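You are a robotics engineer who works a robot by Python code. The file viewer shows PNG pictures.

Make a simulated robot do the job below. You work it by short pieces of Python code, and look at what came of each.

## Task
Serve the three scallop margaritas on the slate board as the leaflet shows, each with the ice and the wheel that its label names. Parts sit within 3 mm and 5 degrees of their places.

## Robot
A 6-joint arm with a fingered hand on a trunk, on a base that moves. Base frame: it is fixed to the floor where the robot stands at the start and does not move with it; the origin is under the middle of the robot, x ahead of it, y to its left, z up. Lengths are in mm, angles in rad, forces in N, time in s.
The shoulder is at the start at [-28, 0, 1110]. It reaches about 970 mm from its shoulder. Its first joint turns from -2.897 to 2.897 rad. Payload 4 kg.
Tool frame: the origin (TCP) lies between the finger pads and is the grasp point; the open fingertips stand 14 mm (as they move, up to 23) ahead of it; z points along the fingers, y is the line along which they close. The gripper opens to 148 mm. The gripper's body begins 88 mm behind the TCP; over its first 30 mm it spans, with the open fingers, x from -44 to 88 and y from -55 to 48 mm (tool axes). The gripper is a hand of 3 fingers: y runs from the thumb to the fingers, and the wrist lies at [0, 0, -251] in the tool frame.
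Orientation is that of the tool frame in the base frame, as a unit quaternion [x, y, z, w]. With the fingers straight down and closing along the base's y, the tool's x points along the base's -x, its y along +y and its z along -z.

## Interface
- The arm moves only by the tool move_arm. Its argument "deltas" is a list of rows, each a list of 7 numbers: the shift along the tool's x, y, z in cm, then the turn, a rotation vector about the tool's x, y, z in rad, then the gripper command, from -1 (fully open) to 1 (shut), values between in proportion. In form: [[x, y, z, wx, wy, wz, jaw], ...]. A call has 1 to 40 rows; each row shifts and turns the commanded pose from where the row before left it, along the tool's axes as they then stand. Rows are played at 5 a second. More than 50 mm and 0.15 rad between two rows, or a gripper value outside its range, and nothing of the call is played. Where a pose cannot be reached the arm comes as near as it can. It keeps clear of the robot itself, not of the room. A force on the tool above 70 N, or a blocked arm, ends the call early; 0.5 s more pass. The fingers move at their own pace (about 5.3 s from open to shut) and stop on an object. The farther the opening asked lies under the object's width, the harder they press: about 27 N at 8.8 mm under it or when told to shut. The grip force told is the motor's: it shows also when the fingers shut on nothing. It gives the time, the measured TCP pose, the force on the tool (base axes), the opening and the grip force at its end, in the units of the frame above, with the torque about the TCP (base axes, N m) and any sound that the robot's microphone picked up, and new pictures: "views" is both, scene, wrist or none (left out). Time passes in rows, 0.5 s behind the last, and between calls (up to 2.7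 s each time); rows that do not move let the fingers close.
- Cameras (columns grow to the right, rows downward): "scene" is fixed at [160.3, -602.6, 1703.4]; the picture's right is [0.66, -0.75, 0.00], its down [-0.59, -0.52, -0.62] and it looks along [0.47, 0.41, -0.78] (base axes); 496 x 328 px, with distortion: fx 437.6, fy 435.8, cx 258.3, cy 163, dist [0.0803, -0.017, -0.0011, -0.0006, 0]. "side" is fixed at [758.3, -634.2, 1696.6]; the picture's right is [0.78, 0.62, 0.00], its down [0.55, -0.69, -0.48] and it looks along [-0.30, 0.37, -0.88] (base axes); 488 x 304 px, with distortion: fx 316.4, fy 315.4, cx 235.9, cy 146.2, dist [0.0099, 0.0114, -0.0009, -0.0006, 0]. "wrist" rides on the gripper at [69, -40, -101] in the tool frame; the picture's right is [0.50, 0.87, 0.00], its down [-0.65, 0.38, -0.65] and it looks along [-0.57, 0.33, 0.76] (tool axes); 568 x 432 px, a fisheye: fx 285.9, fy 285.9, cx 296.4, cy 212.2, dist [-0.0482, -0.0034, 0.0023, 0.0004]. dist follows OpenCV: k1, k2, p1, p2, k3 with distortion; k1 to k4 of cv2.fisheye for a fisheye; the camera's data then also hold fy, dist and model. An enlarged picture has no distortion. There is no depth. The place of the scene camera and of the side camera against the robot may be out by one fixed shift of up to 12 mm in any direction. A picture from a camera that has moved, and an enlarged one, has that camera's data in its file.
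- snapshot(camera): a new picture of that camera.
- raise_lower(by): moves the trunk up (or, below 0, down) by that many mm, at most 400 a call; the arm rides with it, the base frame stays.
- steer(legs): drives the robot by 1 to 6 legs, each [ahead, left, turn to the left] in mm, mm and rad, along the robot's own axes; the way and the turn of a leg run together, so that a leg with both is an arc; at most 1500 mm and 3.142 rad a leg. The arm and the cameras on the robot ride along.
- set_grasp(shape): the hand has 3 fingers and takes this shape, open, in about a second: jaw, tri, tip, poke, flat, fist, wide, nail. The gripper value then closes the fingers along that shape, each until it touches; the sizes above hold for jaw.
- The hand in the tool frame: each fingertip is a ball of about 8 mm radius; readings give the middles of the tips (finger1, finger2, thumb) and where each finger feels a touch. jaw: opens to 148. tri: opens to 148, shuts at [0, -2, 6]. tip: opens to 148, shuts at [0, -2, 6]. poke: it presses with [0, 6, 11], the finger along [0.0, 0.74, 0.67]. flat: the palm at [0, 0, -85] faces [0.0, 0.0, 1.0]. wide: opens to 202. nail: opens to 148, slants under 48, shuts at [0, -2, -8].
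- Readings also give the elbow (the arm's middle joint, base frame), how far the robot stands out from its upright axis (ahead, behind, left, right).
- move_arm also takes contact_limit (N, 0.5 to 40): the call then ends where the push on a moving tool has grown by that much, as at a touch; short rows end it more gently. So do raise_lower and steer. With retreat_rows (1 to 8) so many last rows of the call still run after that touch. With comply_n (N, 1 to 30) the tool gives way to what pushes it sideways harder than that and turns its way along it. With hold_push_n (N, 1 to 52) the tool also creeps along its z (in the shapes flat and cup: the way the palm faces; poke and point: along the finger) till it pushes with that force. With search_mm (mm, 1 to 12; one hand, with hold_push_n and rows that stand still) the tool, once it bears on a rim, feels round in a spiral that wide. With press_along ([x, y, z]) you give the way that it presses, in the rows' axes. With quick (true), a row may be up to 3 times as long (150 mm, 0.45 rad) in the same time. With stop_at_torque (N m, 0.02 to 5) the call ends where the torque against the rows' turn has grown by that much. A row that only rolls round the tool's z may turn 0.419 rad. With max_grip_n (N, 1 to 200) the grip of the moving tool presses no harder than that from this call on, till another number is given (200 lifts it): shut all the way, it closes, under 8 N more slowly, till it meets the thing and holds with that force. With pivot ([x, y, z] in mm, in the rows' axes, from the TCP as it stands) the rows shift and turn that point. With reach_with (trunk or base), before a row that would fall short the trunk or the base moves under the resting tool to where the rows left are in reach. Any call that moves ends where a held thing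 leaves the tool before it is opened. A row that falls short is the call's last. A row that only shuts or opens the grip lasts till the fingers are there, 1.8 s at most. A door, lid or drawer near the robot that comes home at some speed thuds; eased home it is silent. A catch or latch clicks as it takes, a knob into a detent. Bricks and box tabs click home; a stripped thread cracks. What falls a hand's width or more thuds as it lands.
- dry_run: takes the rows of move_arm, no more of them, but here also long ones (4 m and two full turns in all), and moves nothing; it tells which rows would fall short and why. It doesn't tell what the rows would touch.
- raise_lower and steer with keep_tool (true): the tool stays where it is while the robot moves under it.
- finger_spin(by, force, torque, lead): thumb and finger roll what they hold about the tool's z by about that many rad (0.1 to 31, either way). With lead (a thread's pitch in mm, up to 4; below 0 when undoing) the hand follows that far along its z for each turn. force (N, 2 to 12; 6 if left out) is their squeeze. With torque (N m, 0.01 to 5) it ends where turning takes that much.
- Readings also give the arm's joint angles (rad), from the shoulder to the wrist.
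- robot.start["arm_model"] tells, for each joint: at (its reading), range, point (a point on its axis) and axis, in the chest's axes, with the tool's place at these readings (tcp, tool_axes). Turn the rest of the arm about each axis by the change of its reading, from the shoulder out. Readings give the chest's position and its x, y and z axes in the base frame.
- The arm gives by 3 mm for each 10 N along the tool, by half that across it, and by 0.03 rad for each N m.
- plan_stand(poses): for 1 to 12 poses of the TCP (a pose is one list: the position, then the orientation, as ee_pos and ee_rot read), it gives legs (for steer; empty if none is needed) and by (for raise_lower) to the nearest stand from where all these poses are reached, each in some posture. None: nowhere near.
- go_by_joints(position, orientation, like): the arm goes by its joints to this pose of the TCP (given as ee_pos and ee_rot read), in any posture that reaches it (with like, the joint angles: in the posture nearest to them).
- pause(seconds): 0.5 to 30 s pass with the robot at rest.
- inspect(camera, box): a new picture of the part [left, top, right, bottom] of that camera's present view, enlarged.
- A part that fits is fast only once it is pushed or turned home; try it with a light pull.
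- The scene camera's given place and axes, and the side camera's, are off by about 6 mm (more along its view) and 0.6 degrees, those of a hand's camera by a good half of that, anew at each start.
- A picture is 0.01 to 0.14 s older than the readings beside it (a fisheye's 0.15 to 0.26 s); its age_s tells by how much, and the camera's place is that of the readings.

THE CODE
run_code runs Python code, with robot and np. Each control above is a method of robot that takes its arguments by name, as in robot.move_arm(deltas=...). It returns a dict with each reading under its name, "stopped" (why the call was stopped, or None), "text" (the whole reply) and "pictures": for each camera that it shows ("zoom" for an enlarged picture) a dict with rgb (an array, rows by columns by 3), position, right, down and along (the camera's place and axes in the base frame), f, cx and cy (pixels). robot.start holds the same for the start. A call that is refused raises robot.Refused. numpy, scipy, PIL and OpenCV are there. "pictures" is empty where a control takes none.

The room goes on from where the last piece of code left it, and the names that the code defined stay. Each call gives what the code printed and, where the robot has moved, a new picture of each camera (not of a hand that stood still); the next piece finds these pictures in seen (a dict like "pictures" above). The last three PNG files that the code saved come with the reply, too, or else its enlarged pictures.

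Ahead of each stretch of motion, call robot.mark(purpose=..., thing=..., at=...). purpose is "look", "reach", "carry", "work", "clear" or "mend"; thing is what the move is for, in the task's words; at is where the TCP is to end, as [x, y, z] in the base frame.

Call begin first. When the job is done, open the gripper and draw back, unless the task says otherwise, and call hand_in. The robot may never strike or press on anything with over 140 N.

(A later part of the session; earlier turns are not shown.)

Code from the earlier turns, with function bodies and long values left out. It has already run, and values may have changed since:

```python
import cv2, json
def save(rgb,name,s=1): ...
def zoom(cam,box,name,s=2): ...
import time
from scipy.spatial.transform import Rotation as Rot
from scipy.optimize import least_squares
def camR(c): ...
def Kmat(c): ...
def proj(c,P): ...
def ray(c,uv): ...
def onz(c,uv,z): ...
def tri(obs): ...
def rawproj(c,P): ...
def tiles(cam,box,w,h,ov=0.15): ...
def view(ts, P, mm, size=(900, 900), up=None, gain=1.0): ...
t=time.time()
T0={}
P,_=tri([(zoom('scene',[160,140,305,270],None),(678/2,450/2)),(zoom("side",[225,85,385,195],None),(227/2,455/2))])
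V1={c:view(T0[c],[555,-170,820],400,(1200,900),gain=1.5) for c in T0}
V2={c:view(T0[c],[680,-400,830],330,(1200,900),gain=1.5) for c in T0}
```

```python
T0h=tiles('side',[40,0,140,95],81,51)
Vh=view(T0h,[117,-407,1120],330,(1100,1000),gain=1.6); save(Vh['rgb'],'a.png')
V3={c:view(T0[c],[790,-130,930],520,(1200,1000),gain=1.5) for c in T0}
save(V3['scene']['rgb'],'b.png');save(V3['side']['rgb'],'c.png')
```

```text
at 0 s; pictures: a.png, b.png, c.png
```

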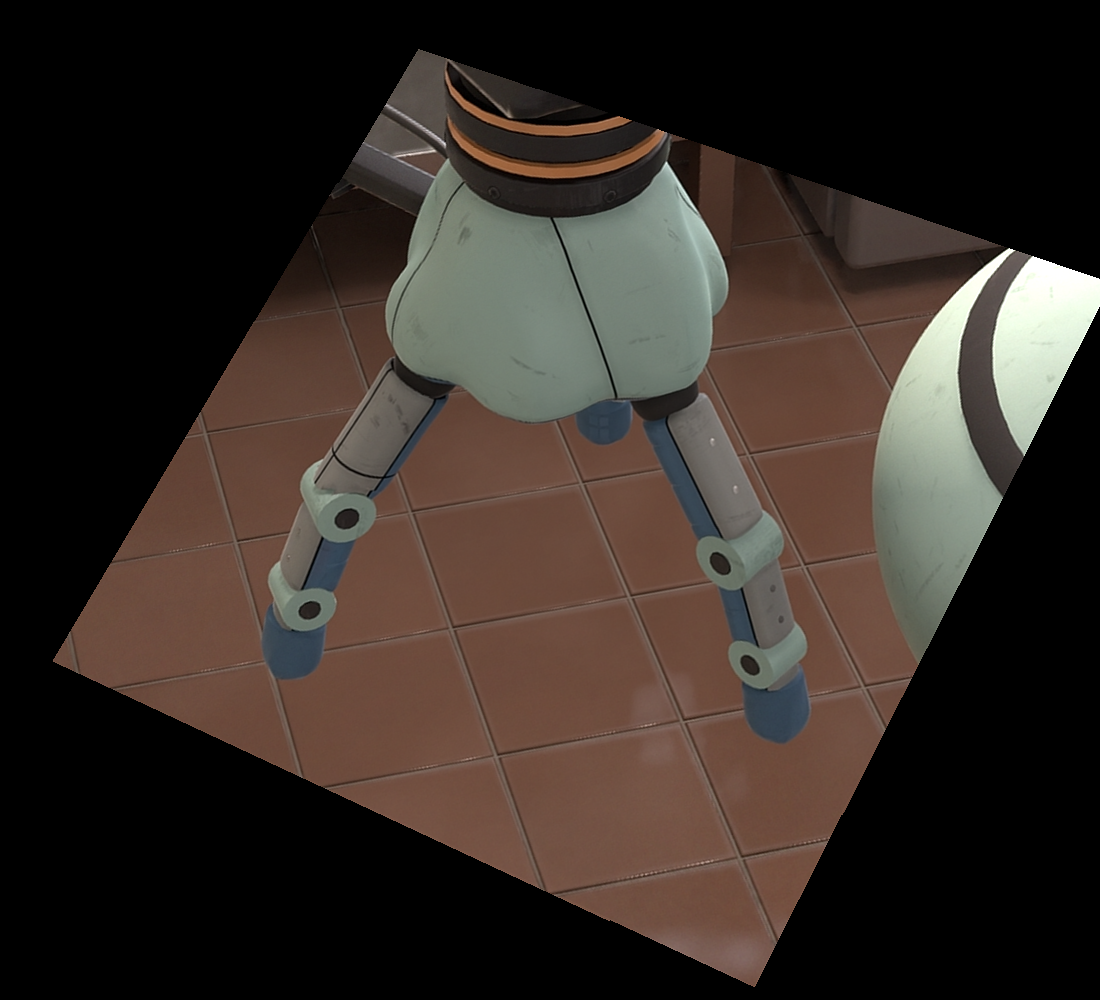

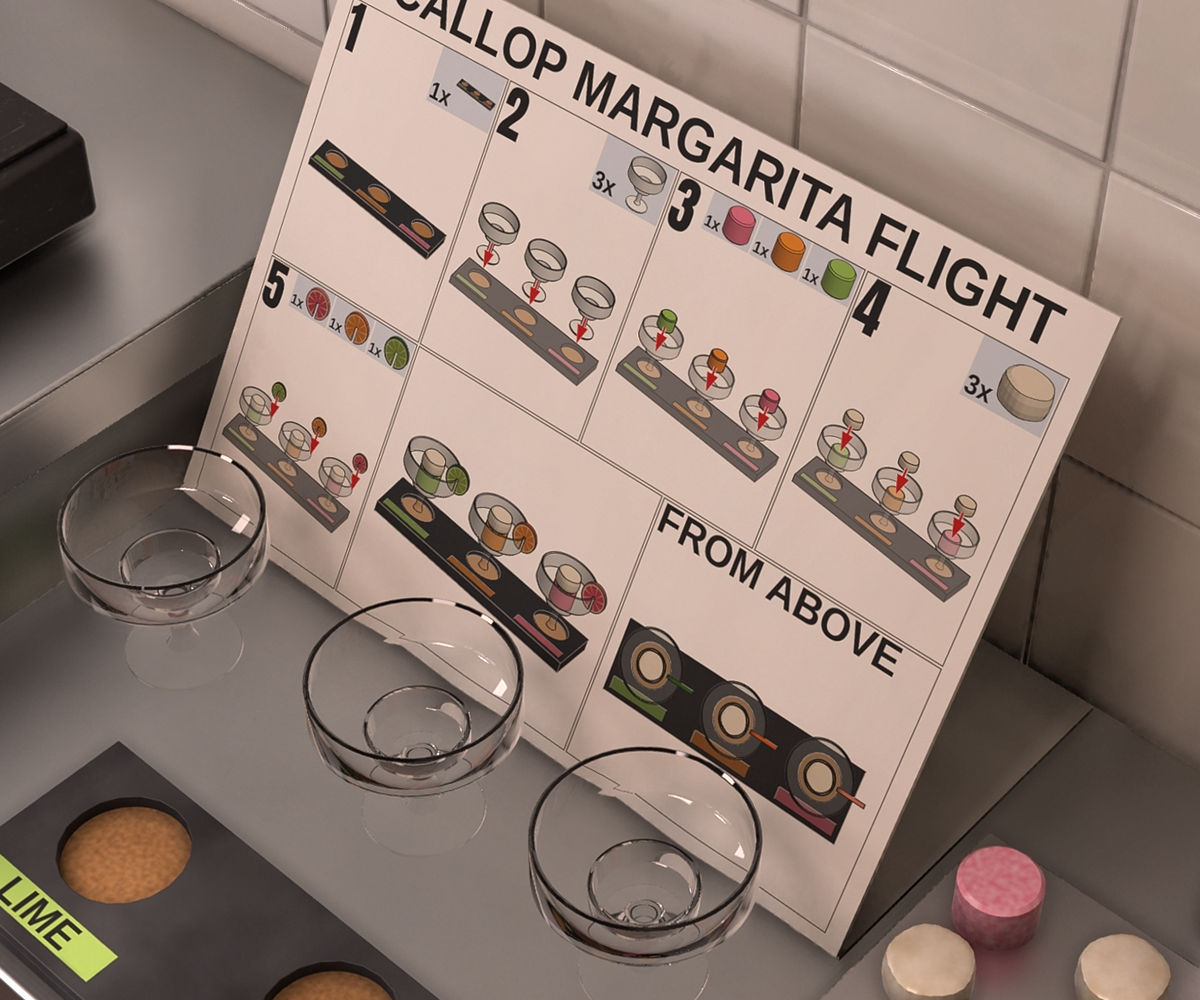

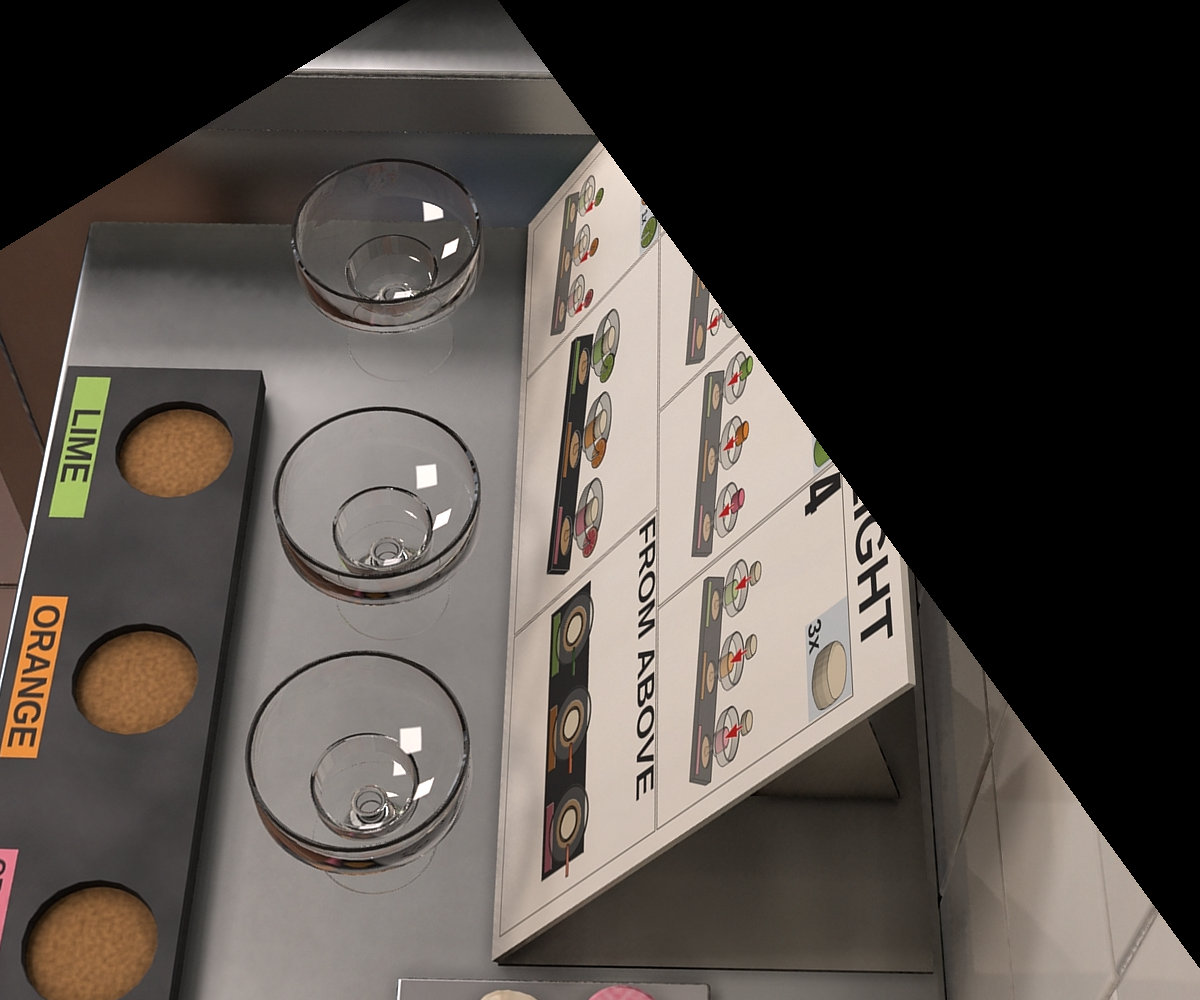

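```python
OBS=[]  # (camname, view(no rgb), point name, uv, sigma_px)
def strip(v): return {k:v[k] for k in ('position','right','down','along','f','cx','cy')}
def add(cn,v,d,s=1.2):
    for k,uv in d.items(): OBS.append((cn,strip(v),k,np.array(uv,float),s))
add('scene',V1['scene'],dict(LFL=(189,157),LBL=(231,133),LBR=(364,287),LFR=(324,311),OFL=(396,397),OBL=(439,372),OBR=(587,543),OFR=(546,571),GFL=(628,666),GBL=(671,639),GBR=(837,830),GFR=(795,860),SFL=(164,153),SBL=(394,27),SBR=(1040,718),SFR=(790,891)))
add('side',V1['side'],dict(LFR=(652,150),LBR=(695,169),OFL=(590,243),OBL=(634,263),OBR=(510,452),OFR=(465,431),GFL=(395,534),GBL=(441,557),GBR=(302,769),GFR=(255,744),SBL=(1005,68),SFR=(228,757)))
add('wrist',V1['wrist'],dict(LFL=(67,354),LBL=(102,334),LBR=(277,403),LFR=(244,425),OFL=(345,465),OBL=(379,442),GFL=(678,599),GBL=(708,571),GBR=(960,670),GFR=(933,702),SFL=(41,357),SBL=(231,251),SBR=(1087,550),SFR=(945,725)))
add('scene',V2['scene'],dict(TFL=(313,360),TFR=(917,613),TBL=(527,35),SBR=(264,667),RBR=(665,637),RBL=(459,588),PBR=(323,226),IP=(556,95),IG=(801,429),IO=(970,245)),2)
add('side',V2['side'],dict(TFL=(754,152),TFR=(489,748),TBL=(1192,322),SBR=(388,135),RBL=(505,310),RBR=(461,507),PBR=(918,146),IP=(1042,334),IG=(637,601),IO=(882,771)),2)
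add('wrist',V2['wrist'],dict(TFL=(241,497),TFR=(911,551),SBR=(285,684),RBL=(452,621),RBR=(678,615),PBR=(213,417),IP=(412,263),IG=(751,406)),2)
add('scene',V3['scene'],dict(PTR=(1120,318),PMR=(942,667),PMM=(660,497),PBM=(567,750),PML=(417,346),PBL=(337,589)),1.5)
add('side',V3['side'],dict(PTR=(909,684),PMR=(655,829),PMM=(655,511),PBM=(515,635),PBL=(527,380)),1.5)
def pose(r): return np.array(r['ee_pos'],float),Rot.from_quat(r['ee_rot']).as_matrix()
p0,R0=pose(robot.start)
KNOWN={}
for n,tp in zip(['f1','f2','th'],robot.start['fingertips']): KNOWN['s0'+n]=p0+R0@np.array(tp)
print(proj(Vh,list(KNOWN.values())))
add('side',Vh,dict(s0f1=(604,420),s0f2=(778,715),s0th=(292,654)),4)
CORR={c:np.zeros(6) for c in ('scene','side','wrist')}
def corr(cn,v,x=None):
    x=CORR[cn] if x is None else x
    R=camR(v); R2=R@Rot.from_rotvec(x[3:6]).as_matrix()
    o=dict(v); o['position']=np.array(v['position'])+R@x[:3]; o['right'],o['down'],o['along']=R2.T
    return o
PLANES={'slate':lambda k:k[0] in 'LOGS' and len(k)==3,'tray':lambda k:k in('TFL','TFR','TBL','TBR'),'ice':lambda k:k in('IP','IG','IO'),'rack':lambda k:k in('RBL','RBR','RFL','RFR')}
PTS={}
def bundle(verbose=True):
    names=sorted({o[2] for o in OBS if o[2] not in KNOWN})
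    names=[n for n in names if len({tuple(np.round(o[1]['position'])) for o in OBS if o[2]==n})>1]
    obs=[o for o in OBS if o[2] in names or o[2] in KNOWN]
    X0=[tri([(corr(o[0],o[1]),o[3]) for o in obs if o[2]==n])[0] for n in names]
    cams=['scene','side','wrist']
    sig={'scene':[7,7,10,.008,.008,.008],'side':[7,7,10,.008,.008,.008],'wrist':[2.5,2.5,3,.005,.005,.005]}
    Rs=np.array([camR(o[1]) for o in obs]);Ps=np.array([o[1]['position'] for o in obs])
    # observations as normalised directions in the *physical* camera frame
    return names,obs,X0,sig
# corrections have to be expressed in physical camera axes; store these with each view
def phys(ts): 
    t_=ts[0] if isinstance(ts,list) else ts
    return camR(t_)
_view=view
def view(ts,*a,**k):
    v=_view(ts,*a,**k); v['Rp']=phys(ts); return v
def strip(v): return {k:v[k] for k in ('position','right','down','along','f','cx','cy','Rp') if k in v}
for o in OBS: o[1]['Rp']=phys(T0[o[0]])
for VV in (V1,V2,V3):
    for c in VV: VV[c]['Rp']=phys(T0[c])
Vh['Rp']=phys(T0['side'])
def corr(cn,v,x=None):
    x=CORR[cn] if x is None else x
    Rp=v.get('Rp',None); R=camR(v)
    if Rp is None: Rp=R
    R2=Rp@Rot.from_rotvec(x[3:6]).as_matrix()@Rp.T@R
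    o=dict(v); o['position']=np.array(v['position'])+Rp@x[:3]; o['right'],o['down'],o['along']=R2.T
    return o
def bundle(verbose=True):
    names=sorted({o[2] for o in OBS if o[2] not in KNOWN})
    names=[n for n in names if len({tuple(np.round(o[1]['position'])) for o in OBS if o[2]==n})>1]
    obs=[o for o in OBS if o[2] in names or o[2] in KNOWN]
    X0=np.array([tri([(corr(o[0],o[1]),o[3]) for o in obs if o[2]==n])[0] for n in names])
    cams=['scene','side','wrist']
    sig=np.array([[7,7,10,.008,.008,.008],[7,7,10,.008,.008,.008],[2.5,2.5,3,.005,.005,.005]])
    ci=np.array([cams.index(o[0]) for o in obs])
    Rv=np.array([camR(o[1]) for o in obs]);Rp=np.array([o[1].get('Rp',camR(o[1])) for o in obs]);Ps=np.array([o[1]['position'] for o in obs])
    A=np.einsum('nji,njk->nik',Rp,Rv)
    f=np.array([o[1]['f'] for o in obs]);cc=np.array([[o[1]['cx'],o[1]['cy']] for o in obs]);uv=np.array([o[3] for o in obs]);s=np.array([o[4] for o in obs])
    alln=names+list(KNOWN); pi=np.array([alln.index(o[2]) for o in obs]); KP=np.array(list(KNOWN.values()))
    def res(x,raw=False):
        C=x[:18].reshape(3,6); X=np.vstack([x[18:].reshape(-1,3),KP])
        dR=Rot.from_rotvec(C[:,3:]).as_matrix()
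        q=np.einsum('ni,nij->nj',X[pi]-Ps,Rp)-C[ci,:3]
        q=np.einsum('ni,nij->nj',q,dR[ci]); q=np.einsum('ni,nij->nj',q,A)
        e=f[:,None]*q[:,:2]/q[:,2:]+cc-uv
        if raw: return e
        out=[(e/s[:,None]).ravel(),(C/sig).ravel()]
        for pl,fn in PLANES.items():
            zz=np.array([X[i,2] for i,n in enumerate(names) if fn(n)])
            if len(zz)>1: out.append((zz-zz.mean())/0.25)
        return np.concatenate(out)
    sol=least_squares(res,np.r_[np.concatenate([CORR[c] for c in cams]),X0.ravel()],loss='soft_l1',x_scale='jac')
    for i,c in enumerate(cams): CORR[c]=sol.x[6*i:6*i+6]
    cov=np.linalg.pinv(sol.jac.T@sol.jac); sd=np.sqrt(np.diag(cov))
    for i,n in enumerate(names): PTS[n]=sol.x[18+3*i:21+3*i]
    e=res(sol.x,True)
    print('rms',np.sqrt((e**2).mean()))
    for c in cams: print(c,np.round(CORR[c][:3],1),np.round(np.degrees(CORR[c][3:]),2),'sd',np.round(sd[6*cams.index(c):][:3],1))
    if verbose:
        for i,n in enumerate(names): print(n,np.round(PTS[n],1),np.round(sd[18+3*i:21+3*i],1))
    for o,ee in zip(obs,e):
        if np.linalg.norm(ee)>2.2*o[4]: print('big',o[0],o[2],np.round(ee,1))
bundle()
```

```text
[[594.24985188 414.60259161]
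 [762.23766695 701.46593957]
 [294.43700124 640.07595589]]
rms 0.9695402097493332
scene [-4.2  7.  -0.4] [ 0.32 -0.45 -0.26] sd [3.6 4.1 5.2]
side [-8.  -4.9  9.3] [-0.11 -0.07  0.21] sd [5.5 3.4 7.5]
wrist [-0.8 -0.  -1.1] [-0.09 -0.03  0.  ] sd [1.9 2.2 1.9]
GBL [ 514.  -231.5  819.7] [3.9 3.  4. ]
GBR [ 505.8 -316.2  819.7] [3.8 2.5 4. ]
GFL [ 496.9 -229.8  819.8] [3.8 3.  4. ]
GFR [ 488.8 -314.6  819.8] [3.6 2.5 4. ]
IG [ 692.  -442.1  840.9] [5.3 2.8 4.2]
IO [ 767.3 -465.1  841. ] [6.  3.  4.2]
IP [ 773.7 -336.8  841. ] [6.1 3.2 4.2]
LBL [538.9  27.9 819.7] [4.4 5.2 4. ]
LBR [530.5 -57.  819.7] [4.2 4.4 4. ]
LFL [521.2  29.2 819.7] [4.3 5.2 4. ]
LFR [513.6 -55.6 819.7] [4.1 4.4 4. ]
OBL [ 526.6 -101.8  819.7] [4.1 4.  4. ]
OBR [ 518.2 -186.5  819.7] [4.  3.3 4. ]
OFL [ 509.3 -100.   819.7] [4. 4. 4.]
OFR [ 501.2 -185.4  819.7] [3.8 3.3 4. ]
PBL [750.8  17.1 812.4] [6.1 5.6 4.7]
PBM [ 738.1 -133.2  812.5] [5.9 4.4 4.6]
PBR [ 724.9 -283.2  812.3] [5.7 3.3 4.4]
PMM [ 802.2 -137.5  924.2] [6.4 4.4 4.1]
PMR [ 790.1 -288.4  926.5] [6.2 3.4 3.9]
PTR [ 870.9 -304.  1065.4] [6.9 3.6 3.5]
RBL [ 628.3 -366.2  808.4] [4.8 2.7 4.3]
RBR [ 635.1 -424.9  808.4] [4.8 2.6 4.3]
SBL [614.8  27.2 819.6] [5.  5.3 4. ]
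SBR [ 581.  -330.5  819.6] [4.4 2.6 4. ]
SFL [515.5  36.5 819.7] [4.2 5.3 4. ]
SFR [ 481.4 -321.1  819.5] [3.6 2.4 4. ]
TBL [ 813.3 -310.4  812.1] [6.5 3.5 4.4]
TFL [ 680.8 -299.8  812.1] [5.3 3.1 4.3]
TFR [ 665.1 -486.9  812.2] [5.1 2.7 4.3]
big side SFR [-2.4 -3.2]
at 0 s; pictures: none, as the robot has not moved
```

```python
def cview(cn,ts,*a,**k): 
    return corr(cn,view(ts,*a,**k))
g=[tri([(corr('scene',V3['scene']),a),(corr('side',V3['side']),b)]) for a,b in [((162,517),(388,230)),((413,680),(377,491)),((645,837),(358,752))]]
print(g)
VG={c:view(T0[c],g[2][0]-[0,0,35],150,(1000,1000),gain=1.6) for c in T0}
for n,c in zip('abc',VG): save(VG[c]['rgb'],n+'.png')
```

```text
[(array([686.16372224,  58.25255727, 887.39328018]), [0.055881799310973784, 0.0558817993106246]), (array([679.5416694 , -96.7933874 , 887.60753768]), [0.2720515514665589, 0.2720515514667594]), (array([ 670.63319544, -227.43696056,  888.52999393]), [0.5696805522671489, 0.5696805522673015])]
at 0 s; pictures: a.png, b.png, c.png
```

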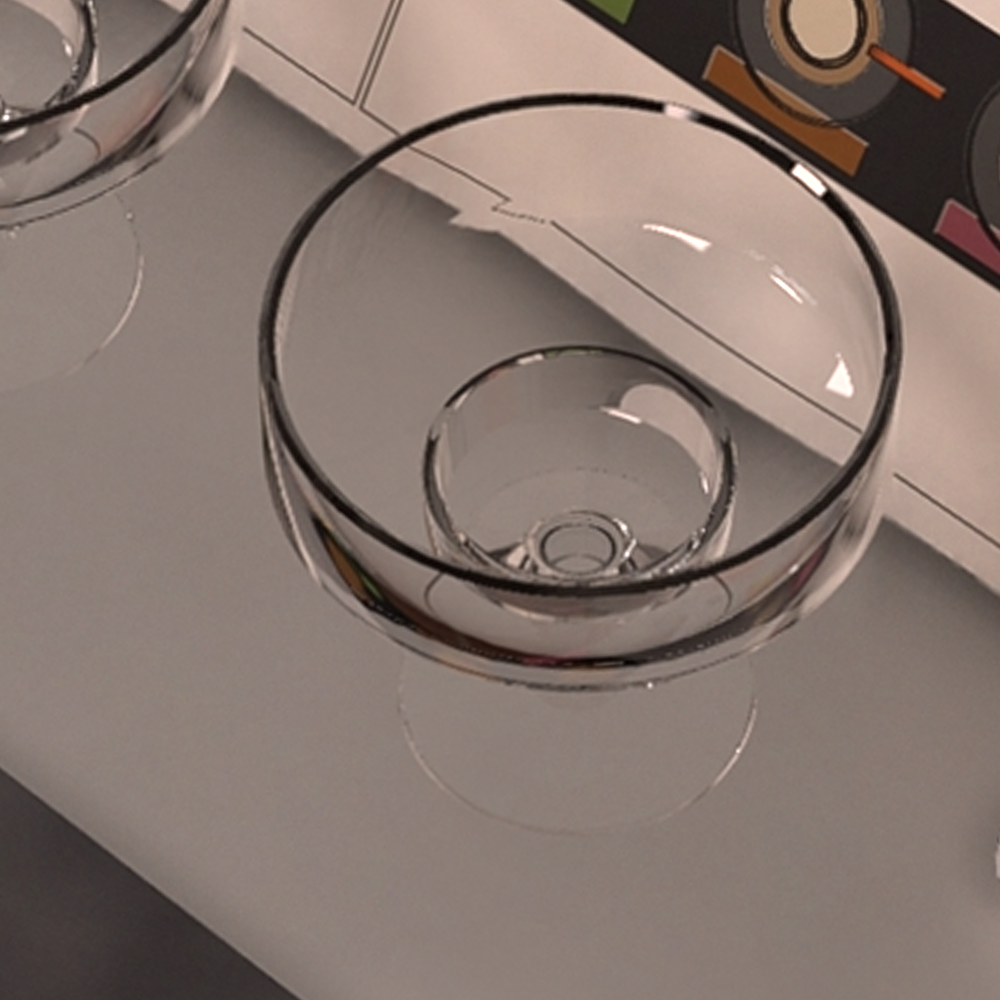

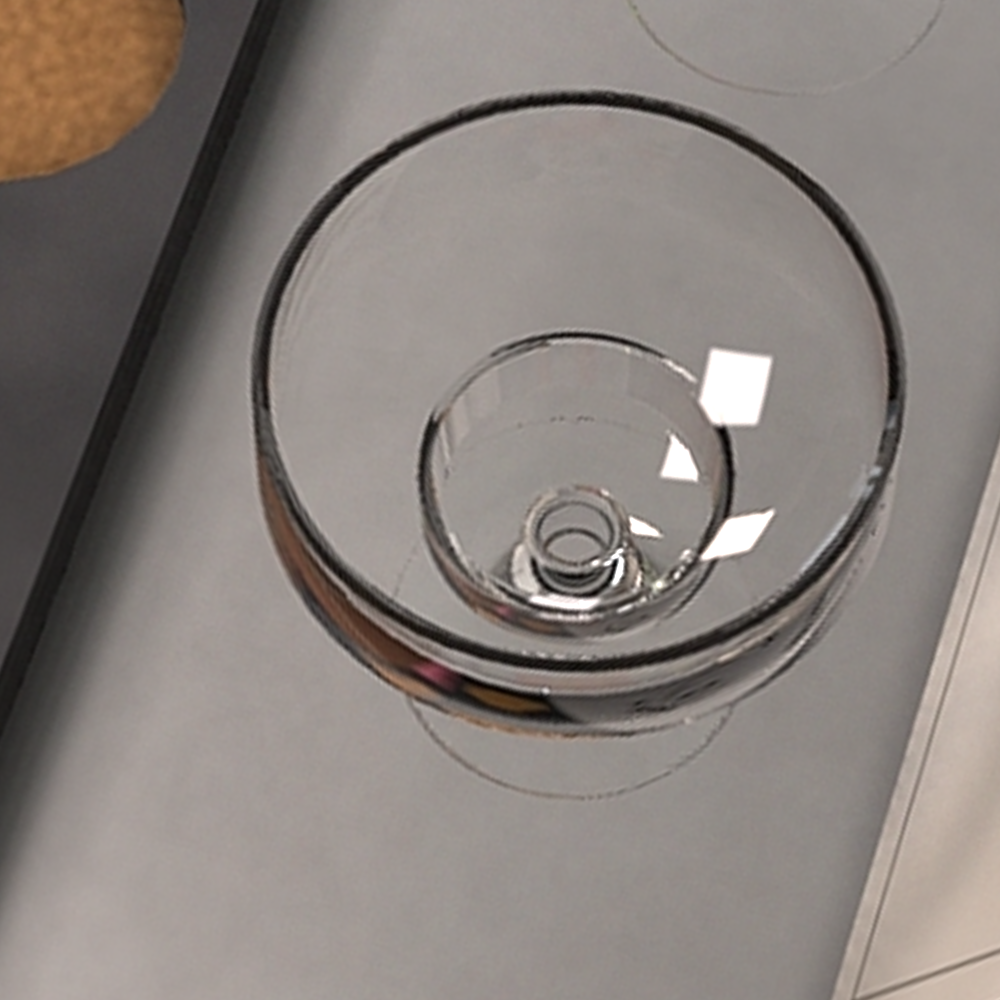

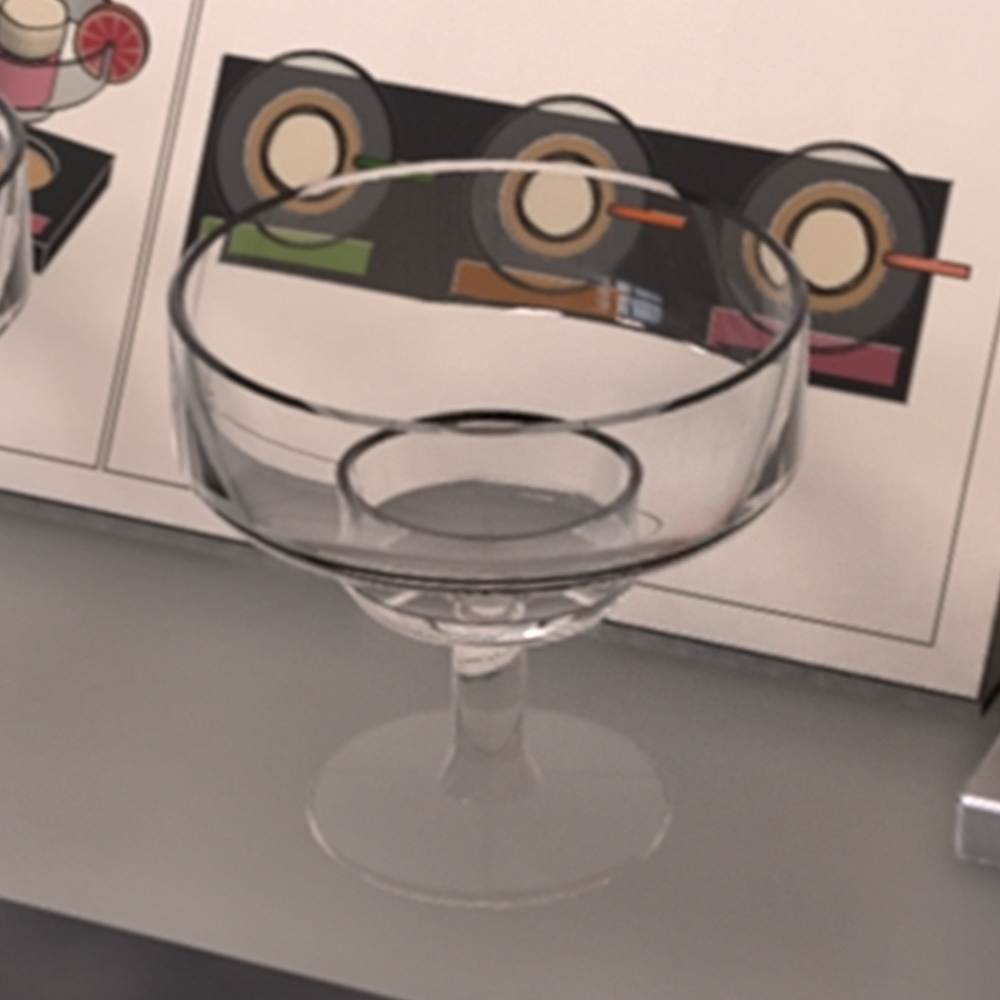

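```python
def fitcirc(data,x0,fix={}):
    def res(x):
        x=x.copy()
        for k,v in fix.items(): x[k]=v
        out=[]
        for v,pts in data:
            for uv in pts:
                P=onz(v,uv,x[2]); out.append(np.hypot(*(P[:2]-x[:2]))-x[3])
        return np.array(out)
    s=least_squares(res,np.array(x0,float),loss='soft_l1',f_scale=0.3); x=s.x
    for k,v in fix.items(): x[k]=v
    return np.round(x,2),round(float(np.sqrt((s.fun**2).mean())),2)
def circ(c,r,n=90):
    a=np.linspace(0,2*np.pi,n,endpoint=False); return np.c_[c[0]+r*np.cos(a),c[1]+r*np.sin(a),np.full(n,c[2])]
def dots(v,P,im=None,col=(0,255,0),r=1):
    im=v['rgb'].copy() if im is None else im
    for uv in proj(v,P):
        if np.all(np.abs(uv)<1e4): cv2.circle(im,(int(round(uv[0])),int(round(uv[1]))),r,col,-1)
    return im
C=lambda VV,c: corr(c,VV[c])
rim=fitcirc([(C(VG,'scene'),[(580,93),(258,345),(903,345),(580,598)]),(C(VG,'side'),[(578,90),(251,380),(906,380),(578,672)]),(C(VG,'wrist'),[(488,159),(168,297),(808,297),(488,433)])],[670,-227,888,47]);print('rim outer',rim)
print('rim inner',fitcirc([(C(VG,'scene'),[(580,107),(276,345),(886,345),(580,584)]),(C(VG,'side'),[(578,106),(270,380),(887,380),(578,657)]),(C(VG,'wrist'),[(488,167),(186,297),(791,297),(488,424)])],[670,-227,888,47]))
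print('well outer',fitcirc([(C(VG,'scene'),[(580,345),(422,468),(737,468)]),(C(VG,'side'),[(577,331),(418,472),(735,472)]),(C(VG,'wrist'),[(488,410),(336,475),(642,475),(488,541)])],[670,-227,860,22]))
print('foot',fitcirc([(C(VG,'scene'),[(399,695),(757,695),(578,833)]),(C(VG,'side'),[(577,799),(430,730),(720,730)]),(C(VG,'wrist'),[(306,808),(671,808),(488,906)])],[670,-227,805,27]))
print('stem top',tri([(C(VG,'scene'),(579,548)),(C(VG,'side'),(575,534))]))
print('well floor back edge',onz(C(VG,'scene'),(580,468),845),onz(C(VG,'side'),(577,418),845))
# profile from the wrist view
v=C(VG,'wrist');ax=np.array(rim[0][:3])
def prof(v,uv,ax):
    o,d=ray(v,uv); n=ax-o; n[2]=0; n/=np.linalg.norm(n); P=o+d*((ax-o)@n)/(d@n); return np.round([np.hypot(*(P-ax)[:2]),P[2]],1)
for uv in [(168,297),(172,400),(182,470),(808,297),(806,400),(797,470),(340,560),(453,700),(524,700),(306,808)]: print(uv,prof(v,uv,ax))
rec=[]
for n,a,b,c in [('L',[(304,160),(468,160),(386,96),(386,224)],[(766,127),(931,127),(848,59),(848,195)],[(179,330),(339,322),(260,287),(260,366)]),
  ('O',[(517,401),(690,401),(603,330),(603,473)],[(585,405),(761,405),(673,329),(673,481)],[]),
  ('G',[(756,672),(939,672),(847,592),(847,752)],[(385,715),(571,715),(478,630),(478,801)],[(795,556),(983,565),(889,505),(889,615)])]:
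    rec.append(fitcirc([(C(V1,'scene'),a),(C(V1,'side'),b),(C(V1,'wrist'),c)],[555,-150,820,30]));print(n,rec[-1])
print('cork',fitcirc([(C(V1,'scene'),[(847,603)]),(C(V1,'side'),[(478,641)]),(C(V1,'wrist'),[(889,521)])],rec[2][0],{0:rec[2][0][0],1:rec[2][0][1],3:rec[2][0][3]}))
print('slate bottom',prof(C(V1,'wrist'),(942,767),PTS['SFR']))
VW={c:view(T0[c],[575,-402,830],160,(1100,1000),gain=1.6) for c in T0}
for n,c in zip('abc',VW): save(VW[c]['rgb'],n+'.png')
```

```text
rim outer (array([ 670.39, -227.1 ,  890.27,   47.02]), 0.28)
rim inner (array([ 670.37, -227.24,  890.31,   44.42]), 0.22)
well outer (array([ 670.42, -227.04,  859.16,   23.13]), 0.93)
foot (array([ 670.88, -226.73,  801.08,   28.04]), 0.32)
stem top (array([ 670.58393615, -227.21060476,  838.27484405]), [0.23890412714918047, 0.23890412714924186])
well floor back edge [ 678.88748346 -221.02275627  845.        ] [ 667.52251506 -211.53160023  845.        ]
(168, 297) [ 47.1 889. ]
(172, 400) [ 47.1 872.2]
(182, 470) [ 45.9 860.5]
(808, 297) [ 46.9 888.9]
(806, 400) [ 47.  872.1]
(797, 470) [ 46.  860.4]
(340, 560) [ 22.5 845.2]
(453, 700) [  5.6 820.9]
(524, 700) [  5.3 820.9]
(306, 808) [ 28.4 801.7]
L (array([504.88, 129.18, 892.26, 217.1 ]), 23.12)
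O (array([ 560.4 , -147.76,  819.31,   29.33]), 0.19)
G (array([  236.36, -4475.54,  1617.1 ,  3904.17]), 13.57)
cork (array([  236.36, -4475.54,  1622.09,  3904.17]), 0.84)
slate bottom [4.000e-01 8.041e+02]
at 0 s; pictures: a.png, b.png, c.png
```

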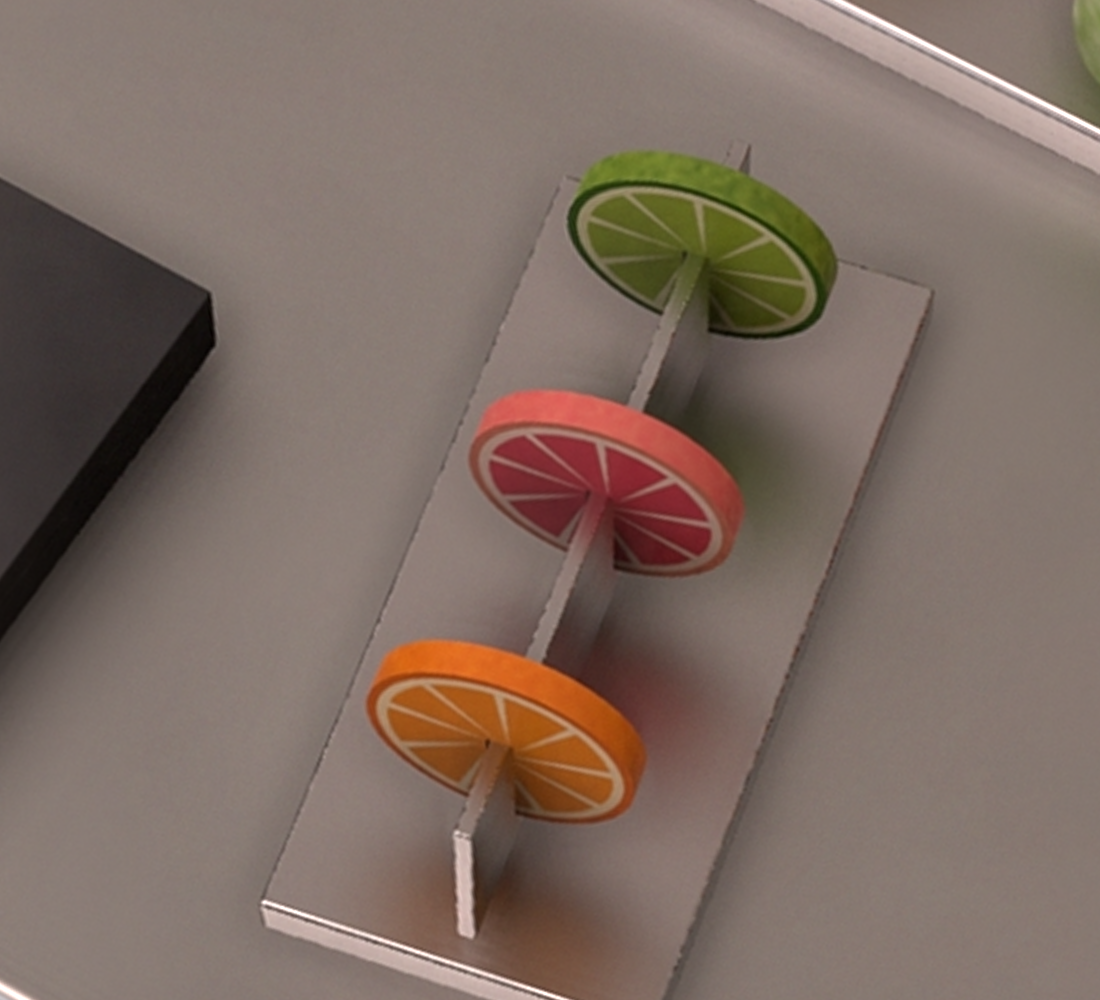

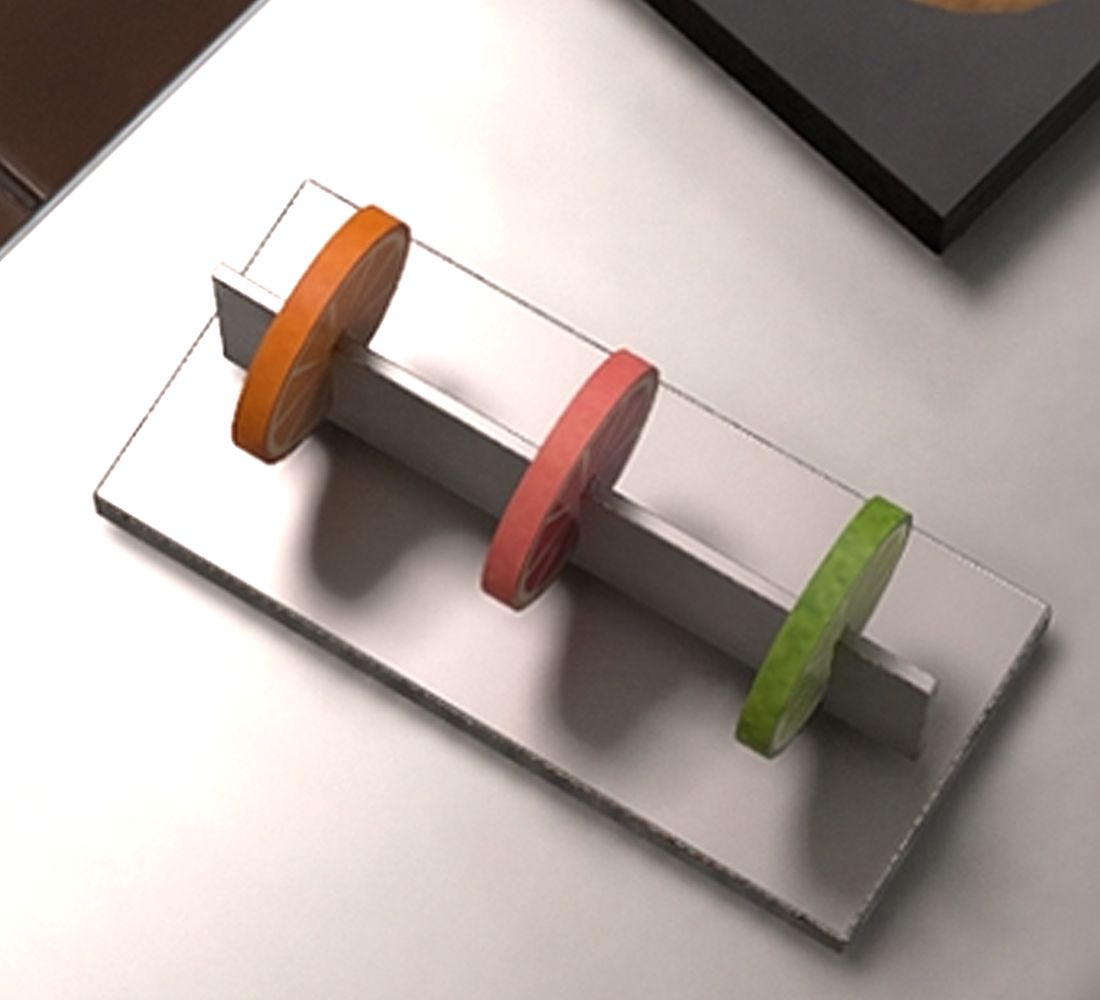

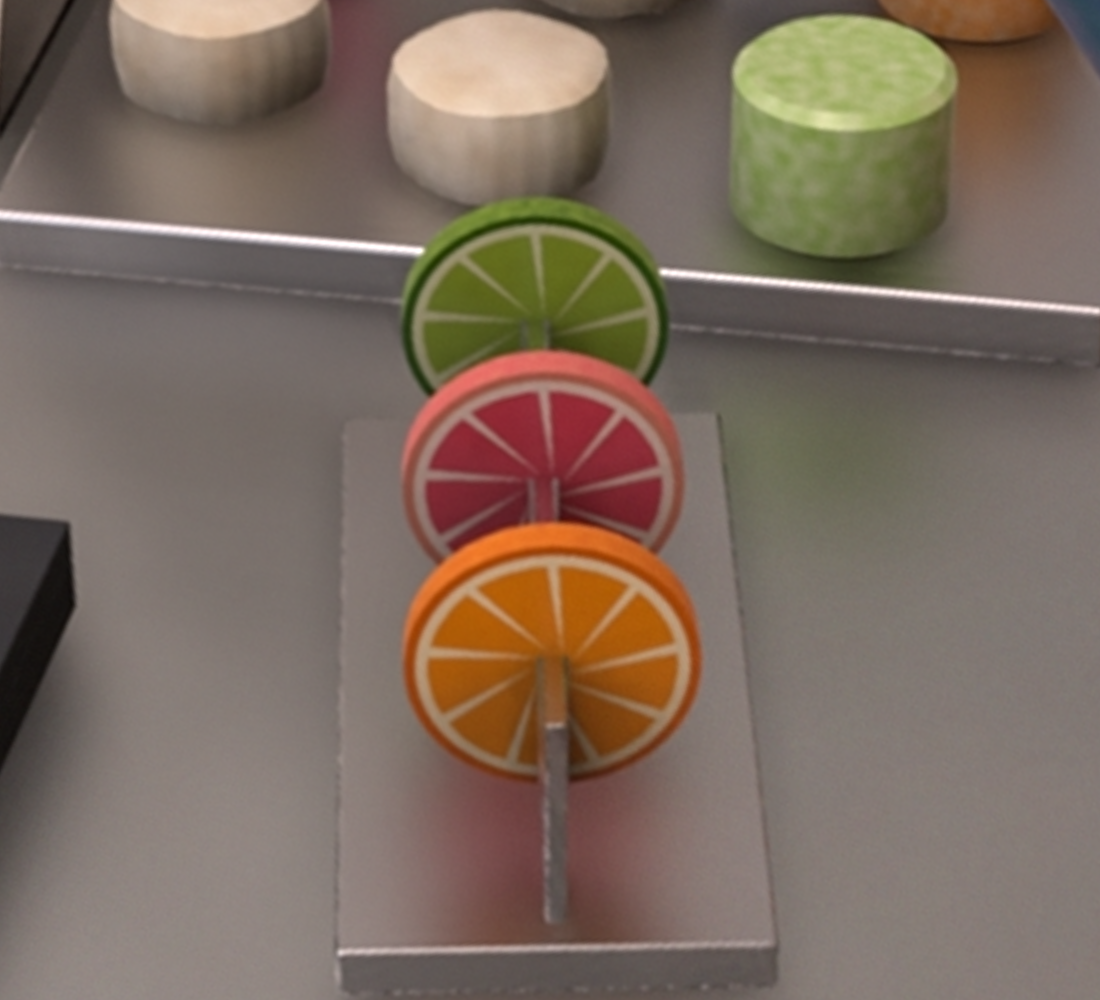

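```python
np.set_printoptions(suppress=True,precision=2,linewidth=150)
add('scene',VW['scene'],dict(RFL=(264,904),RBR=(932,291),RBL=(565,178),F0=(462,833),F1=(741,143),F0b=(467,936)),3)
add('side',VW['side'],dict(RFL=(308,181),RFR=(97,495),RBR=(842,939),RBL=(1049,609),F0=(217,269),F1=(933,686)),3)
add('wrist',VW['wrist'],dict(RFL=(338,951),RFR=(775,943),RBL=(344,421),RBR=(719,413),F0=(556,724),F0b=(555,919)),3)
add('scene',VW['scene'],dict(WO=(502,743),WP=(602,493),WG=(697,256)),4)
add('wrist',VW['wrist'],dict(WO=(553,659),WP=(543,481),WG=(536,323)),4)
bundle(False)
for k in ['RFL','RFR','RBL','RBR','F0','F1','F0b','WO','WP','WG']: print(k,PTS[k])
d=PTS['F1']-PTS['F0'];print('fin angle',np.degrees(np.arctan2(d[1],d[0])))
d=PTS['SBL']-PTS['SBR'];print('slate angle',np.degrees(np.arctan2(d[1],d[0])))
RECD={'L':([(304,160),(468,160),(386,96),(386,224)],[(766,127),(931,127),(848,59),(848,195)],[(179,330),(339,322),(260,287),(260,366)],[573,-18]),
  'O':([(517,401),(690,401),(603,330),(603,473)],[(585,405),(761,405),(673,329),(673,481)],[],[560,-148]),
  'G':([(756,672),(939,672),(847,592),(847,752)],[(385,715),(571,715),(478,630),(478,801)],[(795,556),(983,565),(889,505),(889,615)],[548,-277])}
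def recs():
    o={}
    for n,(a,b,c,x0) in RECD.items():
        o[n]=fitcirc([(C(V1,'scene'),a),(C(V1,'side'),b),(C(V1,'wrist'),c)],x0+[820,30]);print(n,o[n]); o[n]=o[n][0]
    return o
REC=recs()
q=REC['G']
print('cork',fitcirc([(C(V1,'scene'),[(847,603)]),(C(V1,'side'),[(478,641)]),(C(V1,'wrist'),[(889,521)])],q,{0:q[0],1:q[1],3:q[3]}))
v=C(VW,'wrist')
for uv in [(404,660),(703,660),(553,543),(553,783),(538,680),(569,680),(545,800),(567,800)]: print('wheel',uv,prof(v,uv,PTS['WO']))
for uv in [(731,90),(958,90),(731,195),(950,195)]: print('ice',uv,prof(v,uv,PTS['IG']))
SC=[tri([(C(V2,'scene'),a),(C(V2,'side'),b),(C(V2,'wrist'),c)]) for a,b,c in [((479,232),(880,281),(376,359)),((619,349),(744,427),(545,403)),((750,185),(965,550),(612,297))]]
print(SC)
for uv in [(387,110),(612,110),(392,65),(606,65),(396,150)]: print('scallop',uv,prof(v,uv,SC[1][0]))
VT={c:view(T0[c],[740,-370,825],150,(1100,1000),gain=1.5) for c in T0}
for n,c in zip('abc',VT): save(VT[c]['rgb'],n+'.png')
```

```text
rms 0.9481063808623139
scene [-4.9  7.7 -0.2] [ 0.35 -0.43 -0.25] sd [3.4 4.  5.3]
side [-7.7 -4.6  9.6] [-0.09 -0.09  0.21] sd [5.3 3.3 7.5]
wrist [-0.8  0.  -1.2] [-0.05 -0.01  0.02] sd [1.9 2.2 1.9]
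big side SFR [-2.5 -3.2]
RFL [ 499.64 -380.9   808.13]
RFR [ 506.36 -439.26  808.13]
RBL [ 627.97 -366.13  808.09]
RBR [ 634.59 -424.9   808.2 ]
F0 [ 507.68 -409.5   842.64]
F1 [ 626.47 -395.92  842.31]
F0b [ 507.72 -409.58  808.97]
WO [ 523.58 -407.84  841.14]
WP [ 565.55 -402.92  841.18]
WG [ 606.7  -398.27  841.55]
fin angle 6.5220241023652
slate angle 84.59227256126174
L (array([572.67, -17.83, 818.66,  29.31]), 0.25)
O (array([ 560.19, -147.6 ,  819.02,   29.33]), 0.2)
G (array([ 547.96, -277.17,  818.71,   29.25]), 0.21)
cork (array([ 547.96, -277.17,  812.28,   29.25]), 0.18)
wheel (404, 660) [ 20.1 841. ]
wheel (703, 660) [ 20.2 841. ]
wheel (553, 543) [  0.  860.3]
wheel (553, 783) [  0.  819.9]
wheel (538, 680) [  2.  837.6]
wheel (569, 680) [  2.1 837.6]
wheel (545, 800) [  1.1 816.9]
wheel (567, 800) [  1.9 816.9]
ice (731, 90) [ 18.5 835. ]
ice (958, 90) [ 19.  836.6]
ice (731, 195) [ 18.1 814.7]
ice (950, 195) [ 18.7 816.4]
[(array([ 726.63, -332.35,  831.97]), [0.4265777946100935, 0.3951768655952256, 0.39608870432364945]), (array([ 703.74, -384.11,  832.01]), [0.3931569265875595, 0.41805916938413173, 0.5168110272939489]), (array([ 770.66, -398.32,  832.27]), [0.7043627872500062, 0.5630471076938385, 0.5641911748552647])]
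scallop (387, 110) [ 19.8 822.6]
scallop (612, 110) [ 18.7 822.3]
scallop (392, 65) [ 18.7 831.3]
scallop (606, 65) [ 17.6 831. ]
scallop (396, 150) [ 18.4 814.7]
at 0 s; pictures: a.png, b.png, c.png
```

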